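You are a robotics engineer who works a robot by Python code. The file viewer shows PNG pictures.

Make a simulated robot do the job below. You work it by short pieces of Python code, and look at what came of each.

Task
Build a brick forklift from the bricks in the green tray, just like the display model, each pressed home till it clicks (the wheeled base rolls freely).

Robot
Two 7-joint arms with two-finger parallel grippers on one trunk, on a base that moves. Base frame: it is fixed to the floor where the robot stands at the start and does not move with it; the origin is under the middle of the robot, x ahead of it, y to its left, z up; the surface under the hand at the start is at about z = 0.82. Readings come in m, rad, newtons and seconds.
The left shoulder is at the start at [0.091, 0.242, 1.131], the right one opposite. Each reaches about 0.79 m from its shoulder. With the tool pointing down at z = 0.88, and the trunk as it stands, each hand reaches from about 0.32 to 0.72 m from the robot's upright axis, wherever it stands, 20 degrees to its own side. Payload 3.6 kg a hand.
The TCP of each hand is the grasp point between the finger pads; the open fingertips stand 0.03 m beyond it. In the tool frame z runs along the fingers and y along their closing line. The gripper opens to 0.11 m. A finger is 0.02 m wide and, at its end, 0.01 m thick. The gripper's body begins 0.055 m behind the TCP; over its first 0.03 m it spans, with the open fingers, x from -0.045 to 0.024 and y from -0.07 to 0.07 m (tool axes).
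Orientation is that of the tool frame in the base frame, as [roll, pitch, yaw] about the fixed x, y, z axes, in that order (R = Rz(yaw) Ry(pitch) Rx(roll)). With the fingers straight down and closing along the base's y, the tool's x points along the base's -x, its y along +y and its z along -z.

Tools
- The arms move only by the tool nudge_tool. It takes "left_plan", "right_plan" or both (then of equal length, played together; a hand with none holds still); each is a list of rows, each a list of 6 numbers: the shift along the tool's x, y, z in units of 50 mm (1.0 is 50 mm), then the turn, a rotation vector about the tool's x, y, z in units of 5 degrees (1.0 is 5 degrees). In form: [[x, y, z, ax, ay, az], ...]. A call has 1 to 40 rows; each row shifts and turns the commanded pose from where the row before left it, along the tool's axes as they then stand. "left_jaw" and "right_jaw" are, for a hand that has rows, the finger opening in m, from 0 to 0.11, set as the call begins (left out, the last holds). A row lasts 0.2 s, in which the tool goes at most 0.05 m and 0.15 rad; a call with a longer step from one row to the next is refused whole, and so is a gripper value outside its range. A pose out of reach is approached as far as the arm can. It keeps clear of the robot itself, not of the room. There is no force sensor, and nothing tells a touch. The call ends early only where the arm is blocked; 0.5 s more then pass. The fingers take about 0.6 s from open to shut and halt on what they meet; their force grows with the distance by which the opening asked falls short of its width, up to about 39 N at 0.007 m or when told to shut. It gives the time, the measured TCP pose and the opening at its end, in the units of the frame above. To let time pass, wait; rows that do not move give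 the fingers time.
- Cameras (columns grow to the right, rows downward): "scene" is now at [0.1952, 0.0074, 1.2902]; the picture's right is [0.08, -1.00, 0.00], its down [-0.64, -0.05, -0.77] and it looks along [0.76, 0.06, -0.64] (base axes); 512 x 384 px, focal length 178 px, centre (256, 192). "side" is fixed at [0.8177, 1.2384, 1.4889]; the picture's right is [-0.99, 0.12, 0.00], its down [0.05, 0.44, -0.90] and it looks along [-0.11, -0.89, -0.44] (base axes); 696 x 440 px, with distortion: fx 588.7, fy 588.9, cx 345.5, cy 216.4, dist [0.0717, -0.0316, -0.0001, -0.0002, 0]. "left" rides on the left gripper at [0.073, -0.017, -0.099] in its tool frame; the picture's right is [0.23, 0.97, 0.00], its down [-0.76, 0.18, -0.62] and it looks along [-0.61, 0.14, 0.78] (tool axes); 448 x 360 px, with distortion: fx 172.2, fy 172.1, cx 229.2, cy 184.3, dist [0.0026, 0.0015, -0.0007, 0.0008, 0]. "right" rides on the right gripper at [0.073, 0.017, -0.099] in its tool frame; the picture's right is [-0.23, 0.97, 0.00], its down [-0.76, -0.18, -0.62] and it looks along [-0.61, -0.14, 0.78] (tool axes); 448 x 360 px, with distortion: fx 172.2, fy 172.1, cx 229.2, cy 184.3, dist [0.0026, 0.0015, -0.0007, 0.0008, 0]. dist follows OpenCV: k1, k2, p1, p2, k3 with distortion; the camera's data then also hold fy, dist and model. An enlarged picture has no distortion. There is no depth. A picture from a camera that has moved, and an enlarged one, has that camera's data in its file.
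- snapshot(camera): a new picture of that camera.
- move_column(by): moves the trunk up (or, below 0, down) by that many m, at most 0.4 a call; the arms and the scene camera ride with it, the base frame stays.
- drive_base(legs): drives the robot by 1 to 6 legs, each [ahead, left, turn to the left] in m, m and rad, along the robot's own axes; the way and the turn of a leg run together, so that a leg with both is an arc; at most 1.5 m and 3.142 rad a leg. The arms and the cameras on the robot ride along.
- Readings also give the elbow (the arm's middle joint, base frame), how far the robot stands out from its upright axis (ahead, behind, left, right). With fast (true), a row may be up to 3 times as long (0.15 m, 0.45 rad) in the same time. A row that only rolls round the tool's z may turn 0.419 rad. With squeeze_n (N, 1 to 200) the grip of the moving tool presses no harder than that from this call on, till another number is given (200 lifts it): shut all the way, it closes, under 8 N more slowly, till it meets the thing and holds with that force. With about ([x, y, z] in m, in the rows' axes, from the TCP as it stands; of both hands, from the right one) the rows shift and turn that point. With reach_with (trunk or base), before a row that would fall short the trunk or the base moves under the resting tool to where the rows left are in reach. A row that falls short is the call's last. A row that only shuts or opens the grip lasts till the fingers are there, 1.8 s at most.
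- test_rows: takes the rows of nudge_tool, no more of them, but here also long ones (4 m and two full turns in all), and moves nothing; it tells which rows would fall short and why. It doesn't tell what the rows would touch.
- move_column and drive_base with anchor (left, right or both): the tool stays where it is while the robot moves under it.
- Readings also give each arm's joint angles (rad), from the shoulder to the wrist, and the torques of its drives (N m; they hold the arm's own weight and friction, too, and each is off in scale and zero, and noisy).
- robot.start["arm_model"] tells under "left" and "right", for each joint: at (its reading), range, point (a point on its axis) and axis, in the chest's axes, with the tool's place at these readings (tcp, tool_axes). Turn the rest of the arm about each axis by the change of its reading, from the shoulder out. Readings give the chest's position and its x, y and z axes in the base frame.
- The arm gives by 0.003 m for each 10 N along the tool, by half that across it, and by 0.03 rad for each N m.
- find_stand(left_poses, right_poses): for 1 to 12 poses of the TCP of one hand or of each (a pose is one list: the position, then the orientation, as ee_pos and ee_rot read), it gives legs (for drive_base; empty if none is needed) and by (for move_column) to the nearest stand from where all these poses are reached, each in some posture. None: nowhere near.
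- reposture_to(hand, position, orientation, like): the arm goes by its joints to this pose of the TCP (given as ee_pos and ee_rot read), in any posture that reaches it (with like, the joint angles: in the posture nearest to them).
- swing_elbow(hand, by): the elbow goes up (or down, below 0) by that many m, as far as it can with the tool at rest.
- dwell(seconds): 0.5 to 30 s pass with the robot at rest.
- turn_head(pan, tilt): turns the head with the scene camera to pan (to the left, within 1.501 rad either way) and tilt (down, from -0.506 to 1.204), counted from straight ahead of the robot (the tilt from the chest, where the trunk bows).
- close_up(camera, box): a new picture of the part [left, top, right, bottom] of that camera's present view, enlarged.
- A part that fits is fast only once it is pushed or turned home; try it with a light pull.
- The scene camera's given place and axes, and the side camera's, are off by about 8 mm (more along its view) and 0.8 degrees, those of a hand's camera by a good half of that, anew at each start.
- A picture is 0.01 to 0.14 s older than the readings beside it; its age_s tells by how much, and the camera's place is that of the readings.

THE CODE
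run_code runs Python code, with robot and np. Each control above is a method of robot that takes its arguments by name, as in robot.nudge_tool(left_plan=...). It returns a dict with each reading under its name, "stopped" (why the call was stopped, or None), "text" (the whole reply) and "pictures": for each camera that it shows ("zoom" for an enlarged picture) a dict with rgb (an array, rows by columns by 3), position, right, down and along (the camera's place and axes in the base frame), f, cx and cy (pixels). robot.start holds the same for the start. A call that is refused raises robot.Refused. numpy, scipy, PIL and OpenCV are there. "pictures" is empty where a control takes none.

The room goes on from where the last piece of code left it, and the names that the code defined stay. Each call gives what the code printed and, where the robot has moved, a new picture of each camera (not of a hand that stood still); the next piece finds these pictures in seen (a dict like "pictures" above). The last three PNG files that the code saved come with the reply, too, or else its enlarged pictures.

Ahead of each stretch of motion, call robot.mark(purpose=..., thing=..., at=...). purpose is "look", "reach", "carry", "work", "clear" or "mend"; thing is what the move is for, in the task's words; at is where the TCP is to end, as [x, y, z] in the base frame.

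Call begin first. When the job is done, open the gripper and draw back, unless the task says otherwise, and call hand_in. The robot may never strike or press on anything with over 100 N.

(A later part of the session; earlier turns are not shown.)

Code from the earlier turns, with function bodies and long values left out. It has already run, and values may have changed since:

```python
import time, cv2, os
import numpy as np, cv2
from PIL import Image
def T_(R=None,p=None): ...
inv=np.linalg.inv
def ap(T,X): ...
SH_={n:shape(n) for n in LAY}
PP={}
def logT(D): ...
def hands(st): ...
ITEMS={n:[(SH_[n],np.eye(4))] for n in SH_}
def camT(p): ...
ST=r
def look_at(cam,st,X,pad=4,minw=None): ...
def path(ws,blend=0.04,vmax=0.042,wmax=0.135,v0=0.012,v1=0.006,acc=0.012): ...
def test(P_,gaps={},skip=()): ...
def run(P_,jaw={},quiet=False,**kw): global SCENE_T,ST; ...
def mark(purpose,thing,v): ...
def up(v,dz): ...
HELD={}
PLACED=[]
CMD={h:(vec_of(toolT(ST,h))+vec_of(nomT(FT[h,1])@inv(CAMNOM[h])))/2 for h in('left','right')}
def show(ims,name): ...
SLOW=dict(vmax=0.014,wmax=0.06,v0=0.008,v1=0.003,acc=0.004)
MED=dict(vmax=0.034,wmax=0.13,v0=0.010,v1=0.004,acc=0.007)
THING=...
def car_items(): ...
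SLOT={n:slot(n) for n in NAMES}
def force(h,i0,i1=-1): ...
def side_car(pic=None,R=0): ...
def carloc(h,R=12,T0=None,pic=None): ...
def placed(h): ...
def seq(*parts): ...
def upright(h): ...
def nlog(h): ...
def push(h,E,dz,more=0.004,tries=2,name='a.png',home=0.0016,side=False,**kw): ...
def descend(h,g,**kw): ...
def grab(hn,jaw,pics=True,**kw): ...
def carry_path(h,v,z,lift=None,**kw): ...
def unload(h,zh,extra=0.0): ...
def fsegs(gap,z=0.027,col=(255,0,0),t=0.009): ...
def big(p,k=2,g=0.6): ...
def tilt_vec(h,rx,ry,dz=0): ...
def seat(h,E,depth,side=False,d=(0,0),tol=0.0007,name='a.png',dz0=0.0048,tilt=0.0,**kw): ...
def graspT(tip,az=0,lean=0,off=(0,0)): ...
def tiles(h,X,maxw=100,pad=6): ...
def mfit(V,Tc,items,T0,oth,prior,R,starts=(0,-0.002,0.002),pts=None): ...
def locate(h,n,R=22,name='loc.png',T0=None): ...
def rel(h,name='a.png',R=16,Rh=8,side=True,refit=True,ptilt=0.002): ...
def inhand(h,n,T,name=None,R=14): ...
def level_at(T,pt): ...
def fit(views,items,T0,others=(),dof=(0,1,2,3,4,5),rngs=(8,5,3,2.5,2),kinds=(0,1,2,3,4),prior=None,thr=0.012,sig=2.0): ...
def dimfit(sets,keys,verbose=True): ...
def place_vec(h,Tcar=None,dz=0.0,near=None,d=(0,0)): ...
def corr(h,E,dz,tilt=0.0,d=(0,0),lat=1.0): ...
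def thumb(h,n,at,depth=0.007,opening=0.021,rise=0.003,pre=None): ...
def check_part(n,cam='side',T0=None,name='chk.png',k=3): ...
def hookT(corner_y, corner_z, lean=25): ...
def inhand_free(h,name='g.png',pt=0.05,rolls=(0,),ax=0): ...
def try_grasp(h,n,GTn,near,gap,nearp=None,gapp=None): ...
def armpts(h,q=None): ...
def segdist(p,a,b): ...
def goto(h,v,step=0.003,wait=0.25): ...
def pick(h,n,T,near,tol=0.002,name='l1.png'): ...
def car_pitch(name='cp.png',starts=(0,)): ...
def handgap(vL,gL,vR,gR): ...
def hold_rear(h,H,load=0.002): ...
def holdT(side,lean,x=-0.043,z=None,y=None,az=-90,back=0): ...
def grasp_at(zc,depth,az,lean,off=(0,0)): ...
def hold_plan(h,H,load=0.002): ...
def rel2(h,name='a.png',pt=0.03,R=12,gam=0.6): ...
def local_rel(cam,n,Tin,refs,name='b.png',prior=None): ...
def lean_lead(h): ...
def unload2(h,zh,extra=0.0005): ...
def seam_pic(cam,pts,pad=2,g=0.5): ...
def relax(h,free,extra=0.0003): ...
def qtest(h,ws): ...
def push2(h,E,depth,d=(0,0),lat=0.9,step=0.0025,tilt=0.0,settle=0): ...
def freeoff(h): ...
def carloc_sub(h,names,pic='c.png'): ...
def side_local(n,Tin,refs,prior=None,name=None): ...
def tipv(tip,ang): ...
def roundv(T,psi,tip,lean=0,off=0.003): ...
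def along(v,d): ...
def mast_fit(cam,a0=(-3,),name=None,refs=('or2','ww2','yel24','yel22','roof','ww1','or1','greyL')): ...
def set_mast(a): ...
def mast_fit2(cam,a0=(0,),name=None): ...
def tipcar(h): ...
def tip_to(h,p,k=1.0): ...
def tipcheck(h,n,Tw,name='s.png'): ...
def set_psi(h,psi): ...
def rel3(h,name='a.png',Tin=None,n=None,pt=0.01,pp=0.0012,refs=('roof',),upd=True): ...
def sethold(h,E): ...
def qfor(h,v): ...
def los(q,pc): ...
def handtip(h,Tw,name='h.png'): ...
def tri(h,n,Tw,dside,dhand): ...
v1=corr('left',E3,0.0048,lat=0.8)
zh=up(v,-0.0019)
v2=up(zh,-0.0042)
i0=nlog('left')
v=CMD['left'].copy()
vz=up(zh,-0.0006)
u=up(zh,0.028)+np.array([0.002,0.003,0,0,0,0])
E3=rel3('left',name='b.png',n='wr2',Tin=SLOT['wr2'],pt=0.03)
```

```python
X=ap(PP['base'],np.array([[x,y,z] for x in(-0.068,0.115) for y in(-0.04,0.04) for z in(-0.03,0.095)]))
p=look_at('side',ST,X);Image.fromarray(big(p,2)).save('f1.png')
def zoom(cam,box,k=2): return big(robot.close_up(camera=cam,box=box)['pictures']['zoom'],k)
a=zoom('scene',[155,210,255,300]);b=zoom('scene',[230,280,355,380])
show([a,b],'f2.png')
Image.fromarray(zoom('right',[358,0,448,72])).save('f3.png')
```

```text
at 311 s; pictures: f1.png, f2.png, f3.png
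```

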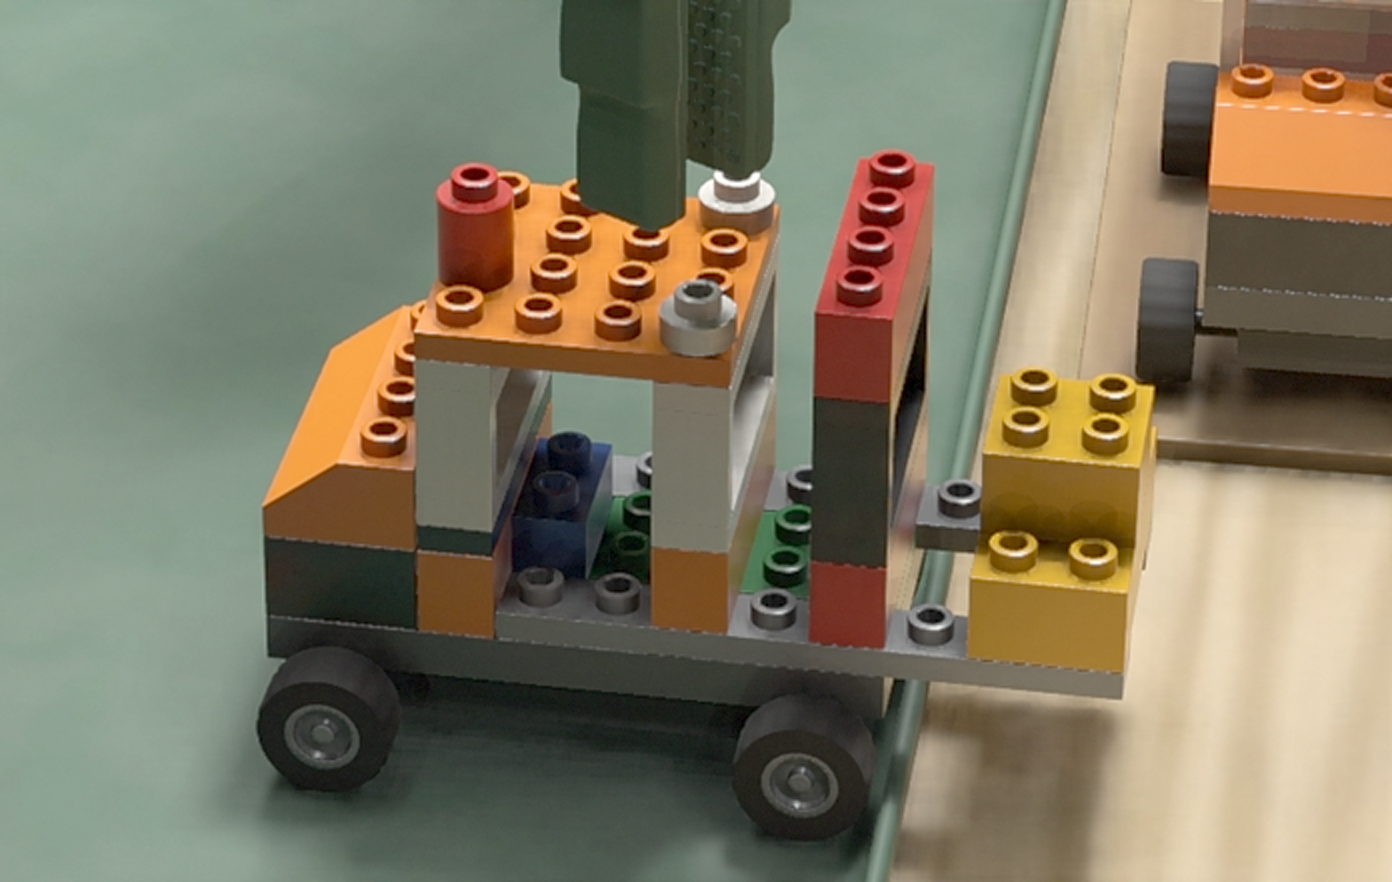

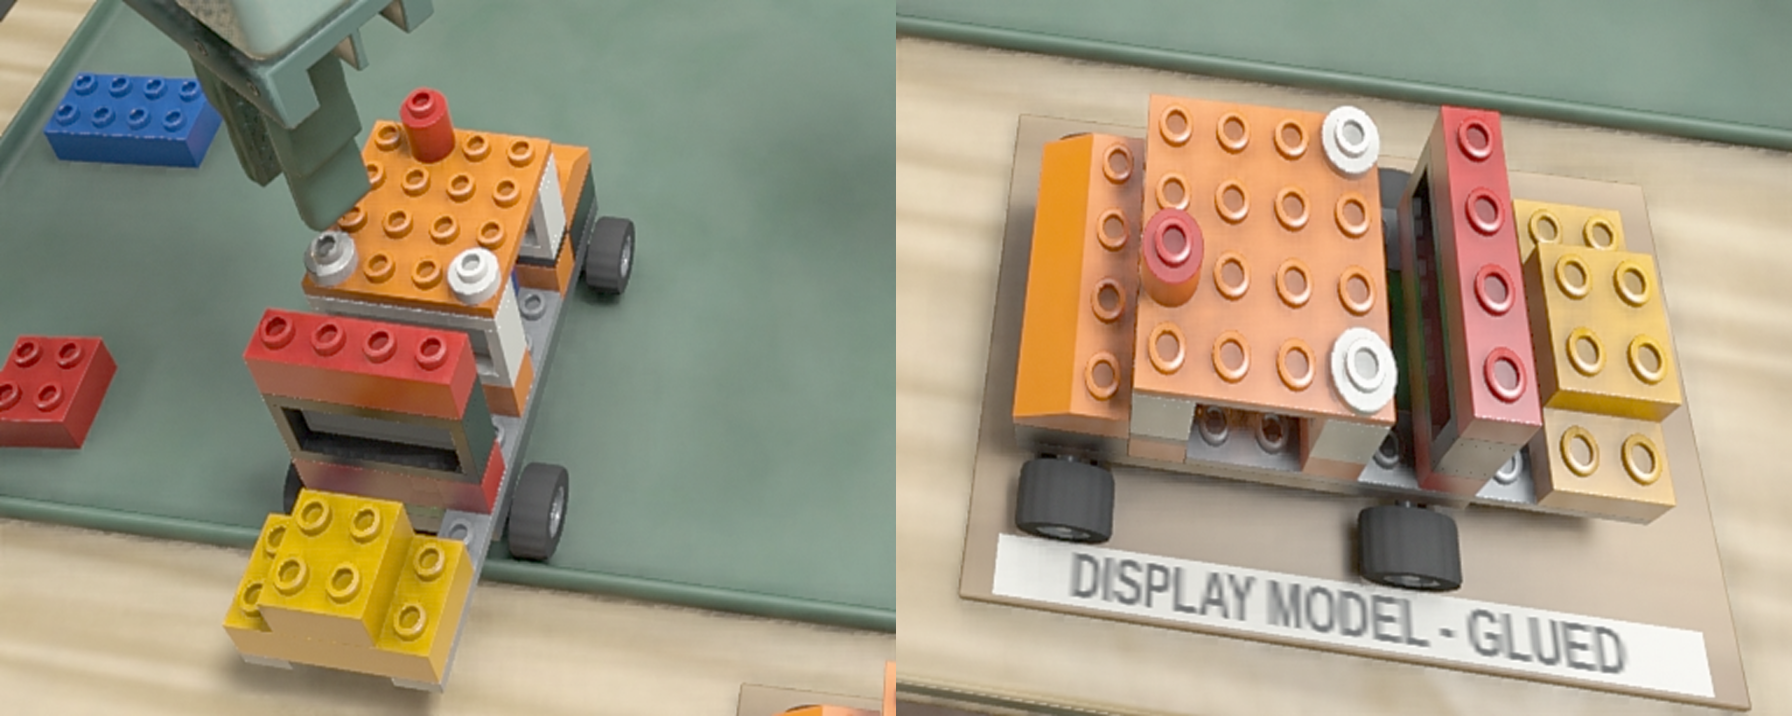

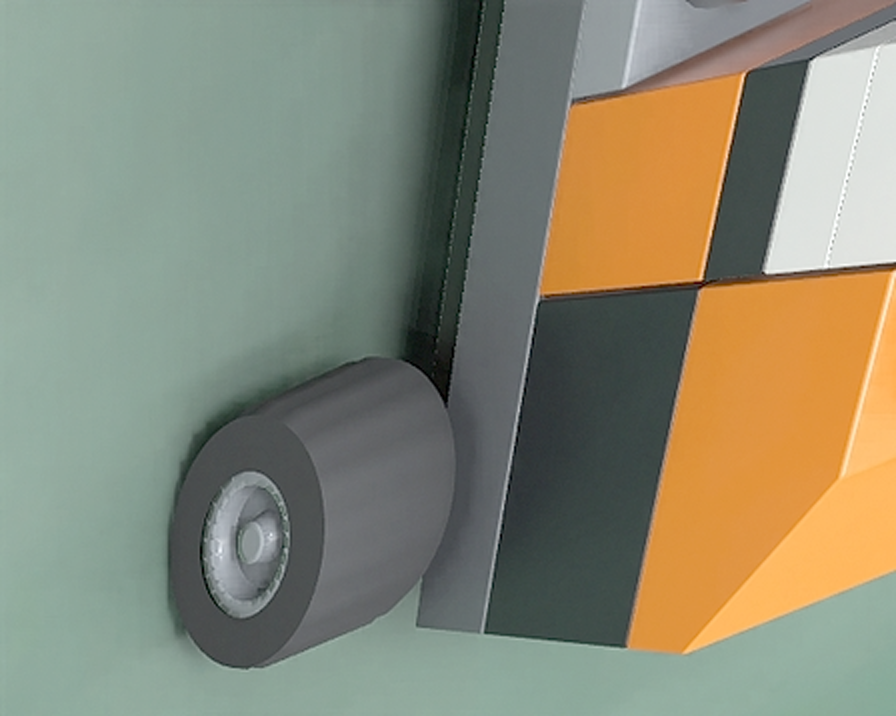

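```python
v=CMD['left'].copy();parkL=np.array([0.62,0.60,1.05,-30,0,0])
PL=path([v,up(v,0.025)+np.array([0,0.01,0,0,0,0]),parkL],**MED,blend=0.015)
P={'left':PL,'right':[CMD['right'].copy()]*len(PL)}
if test(P,{'left':0.06,'right':0.06}):
    mark('clear','brick forklift',parkL)
    run(P,{'left':0.06,'right':0.06});time.sleep(0.3)
```

```text
rows 8 every row is in reach
 clear left {}
 clear right {}
left t=313.1 at [ 619.6  600.1 1051.2] [-29.95   0.23  -0.09] meas-cmd [-0.38  0.13  1.2 ] [ 0.05  0.23 -0.09] gap 0.0599 q [2.414, 1.143, -2.007, 2.023, 2.512, -1.962, 0.923] tq [10.64, -4.5, 6.04, -1.46, -0.08, -0.09, 0.14]
right t=313.1 at [ 666.8  198.7 1009.1] [-12.3    0.17   0.02] meas-cmd [ 1.82 -1.25 -0.9 ] [-0.3   0.17  0.02] gap 0.0597 q [2.061, 0.449, -1.749, 1.794, -1.869, 1.77, -2.145] tq [14.91, 0.36, 5.76, -1.74, 0.05, 0.0, -0.08]
at 313 s; pictures: scene, right, left, side
```

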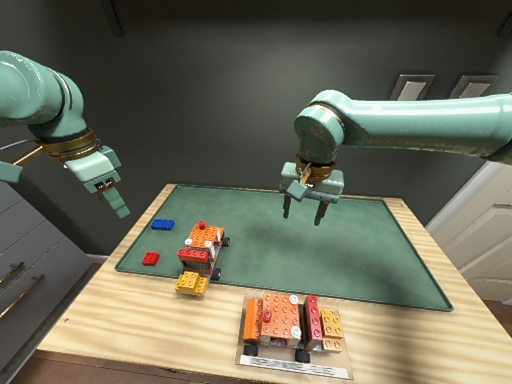

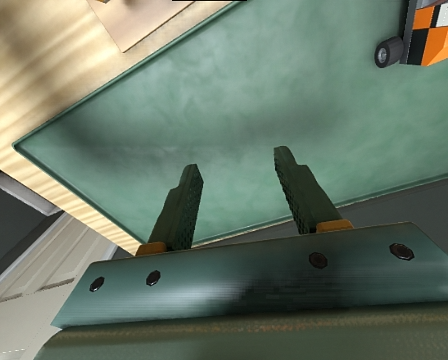

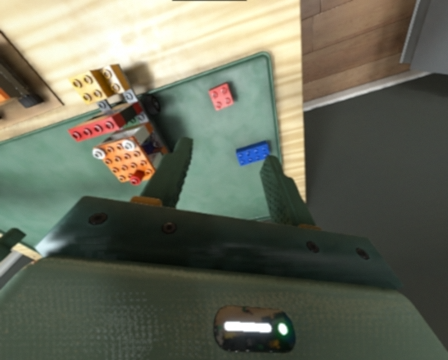

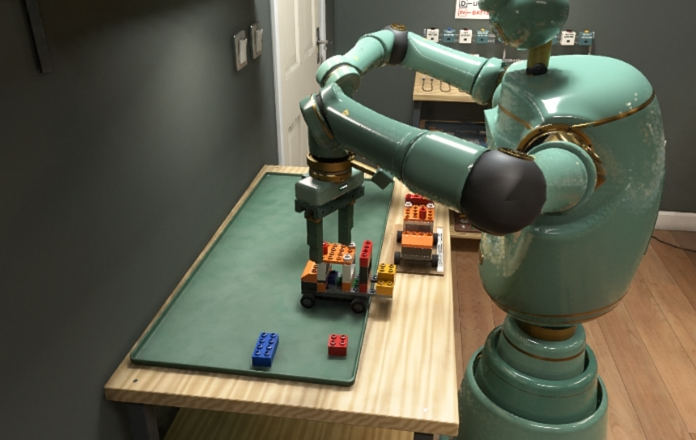

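```python
X=ap(PP['base'],np.array([[x,y,z] for x in(-0.068,0.115) for y in(-0.04,0.04) for z in(-0.03,0.095)]))
p=look_at('side',ST,X);Tc=camT(p);hs=hands(ST)
allit=[(SH_[m],SLOT[m]) for m in PLACED]+[(SH_['base'],np.eye(4))]
T,info=fit([(p,Tc)],allit,PP['base']@T_(None,[0.0018,-0.0008,0.0003]),hs,rngs=(6,4,2.5,2),prior=[0.003,0.003,0.0005,0.002,0.004,0.01]);print(info,'car',np.round((inv(PP['base'])@T)[:3,3]*1000,2),np.round(np.degrees(logT(inv(PP['base'])@T)[3:]),2))
for n in PLACED:
    o2=hs+[(SH_[m],T@T_(None,[0,0,-0.0003])@SLOT[m]) for m in PLACED if m!=n]+[(SH_['base'],T@T_(None,[0,0,-0.0003]))]
    try:
        T1,i2=fit([(p,Tc)],ITEMS[n],T@SLOT[n],o2,rngs=(4,2.5,2),prior=[0.0007,0.0007,0.001,0.008,0.008,0.002] if False else [0.0002,0.0002,0.001,0.005,0.005,0.001])
        E=inv(T@SLOT[n])@T1;print('%-7s dz %.2f tilt'%(n,E[2,3]*1000),np.round(np.degrees(logT(E)[3:5]),2),i2)
    except Exception as e: print(n,'-',e)
Image.fromarray(big(p,2)).save('f1.png')
a=zoom('scene',[160,210,250,300]);Image.fromarray(a).save('f2.png')
a=zoom('left',[55,50,185,195]);Image.fromarray(a).save('f3.png')
```

```text
{'n': 2792, 'rms': 0.61, 'inl': 0.8} car [ 1.83 -0.68  0.29] [ 0.02  0.05 -0.01]
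blk24   dz -0.15 tilt [0.02 0.04] {'n': 50, 'rms': 0.82, 'inl': 0.6}
or1     dz 0.34 tilt [-0.03 -0.03] {'n': 65, 'rms': 0.74, 'inl': 0.74}
blkpl   dz 0.21 tilt [-0.    0.01] {'n': 81, 'rms': 0.62, 'inl': 0.88}
slope   dz -0.05 tilt [0.06 0.08] {'n': 144, 'rms': 0.48, 'inl': 0.89}
ww1     dz -0.00 tilt [ 0.02 -0.01] {'n': 67, 'rms': 0.42, 'inl': 0.88}
greyR   dz -0.02 tilt [-0.01 -0.15] {'n': 293, 'rms': 0.58, 'inl': 0.83}
greyL   dz -0.04 tilt [-0.   -0.02] {'n': 95, 'rms': 0.52, 'inl': 0.86}
green   dz -0.12 tilt [0.02 0.01] {'n': 124, 'rms': 0.58, 'inl': 0.68}
blue12  dz -0.13 tilt [-0.04  0.03] {'n': 109, 'rms': 0.7, 'inl': 0.69}
or2     dz 0.13 tilt [0.02 0.  ] {'n': 102, 'rms': 0.32, 'inl': 0.95}
red1    dz 0.36 tilt [-0.04  0.01] {'n': 81, 'rms': 0.78, 'inl': 0.58}
bw      dz 0.09 tilt [ 0.01 -0.03] {'n': 123, 'rms': 0.86, 'inl': 0.6}
red2    dz -0.02 tilt [0.04 0.03] {'n': 256, 'rms': 0.45, 'inl': 0.92}
yel24   dz -0.06 tilt [ 0.03 -0.  ] {'n': 183, 'rms': 0.66, 'inl': 0.78}
ww2     dz 0.25 tilt [0.02 0.14] {'n': 131, 'rms': 0.64, 'inl': 0.83}
roof    dz 0.06 tilt [0.02 0.03] {'n': 413, 'rms': 0.54, 'inl': 0.86}
yel22   dz -0.01 tilt [0.03 0.06] {'n': 214, 'rms': 0.52, 'inl': 0.87}
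redr    dz 0.13 tilt [0.   0.02] {'n': 21, 'rms': 0.69, 'inl': 0.9}
wr1     dz 0.03 tilt [0.01 0.01] {'n': 28, 'rms': 0.68, 'inl': 0.79}
wr2     dz 0.06 tilt [0.01 0.01] {'n': 73, 'rms': 0.49, 'inl': 0.93}
at 313 s; pictures: f1.png, f2.png, f3.png
```

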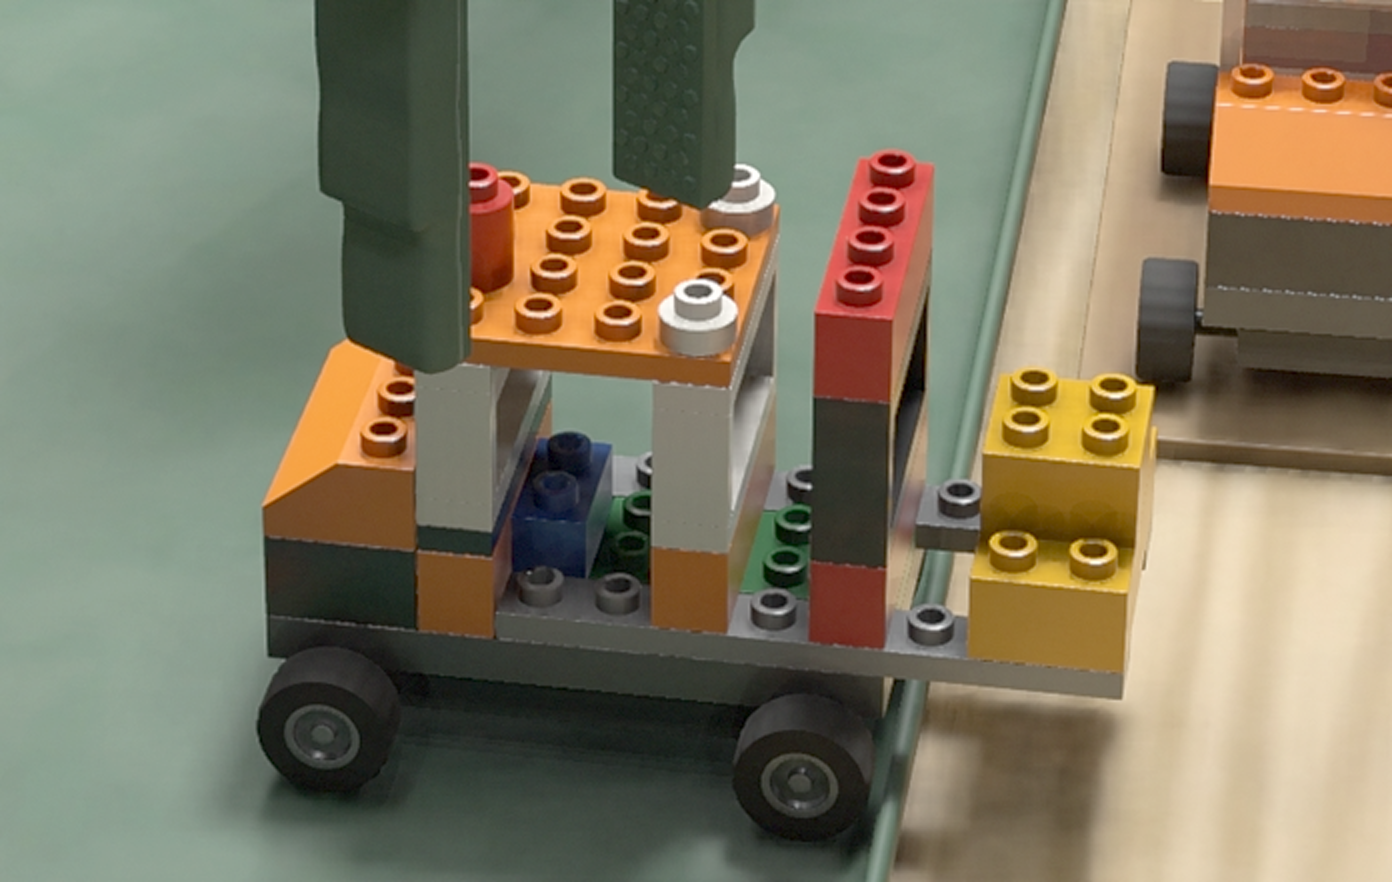

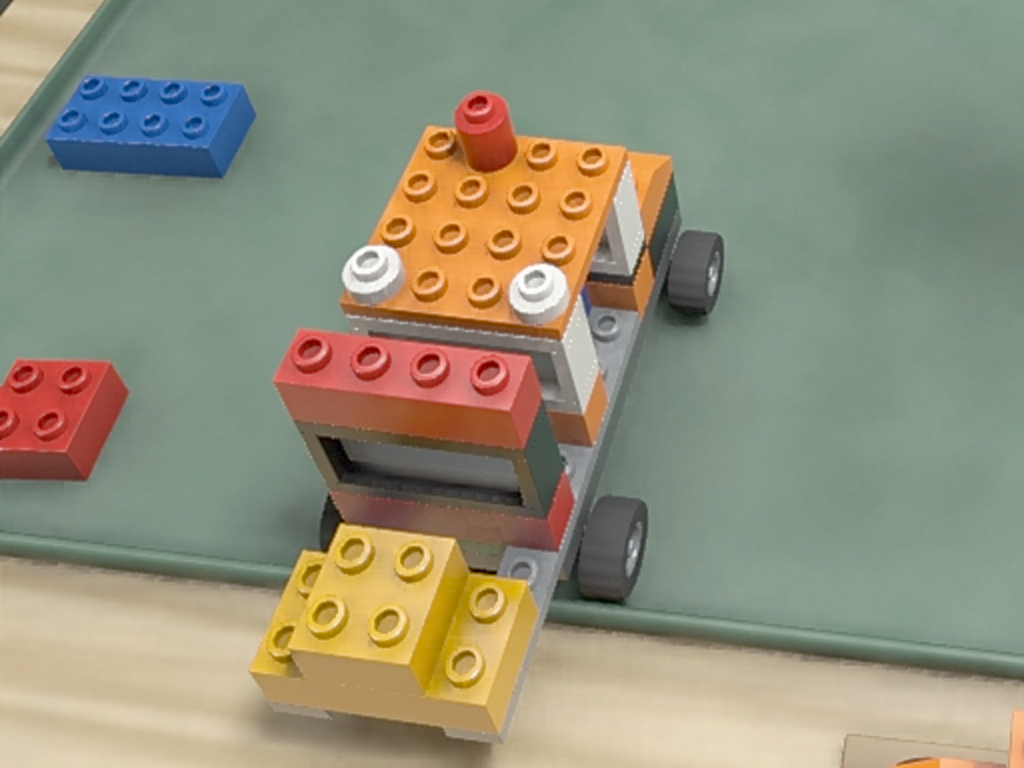

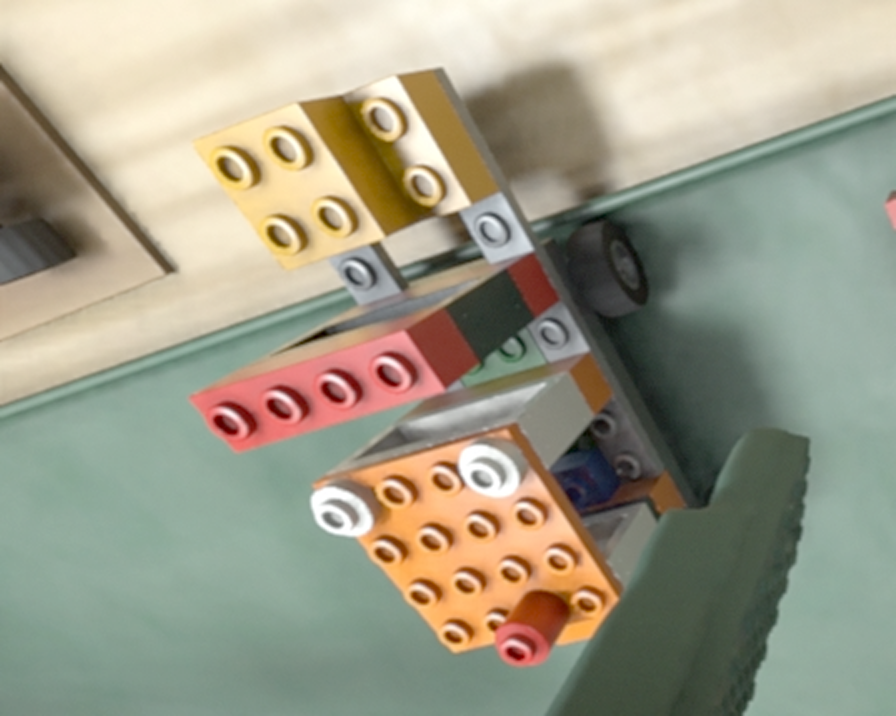

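Request:
hand_in()

```text
Handed in.
```

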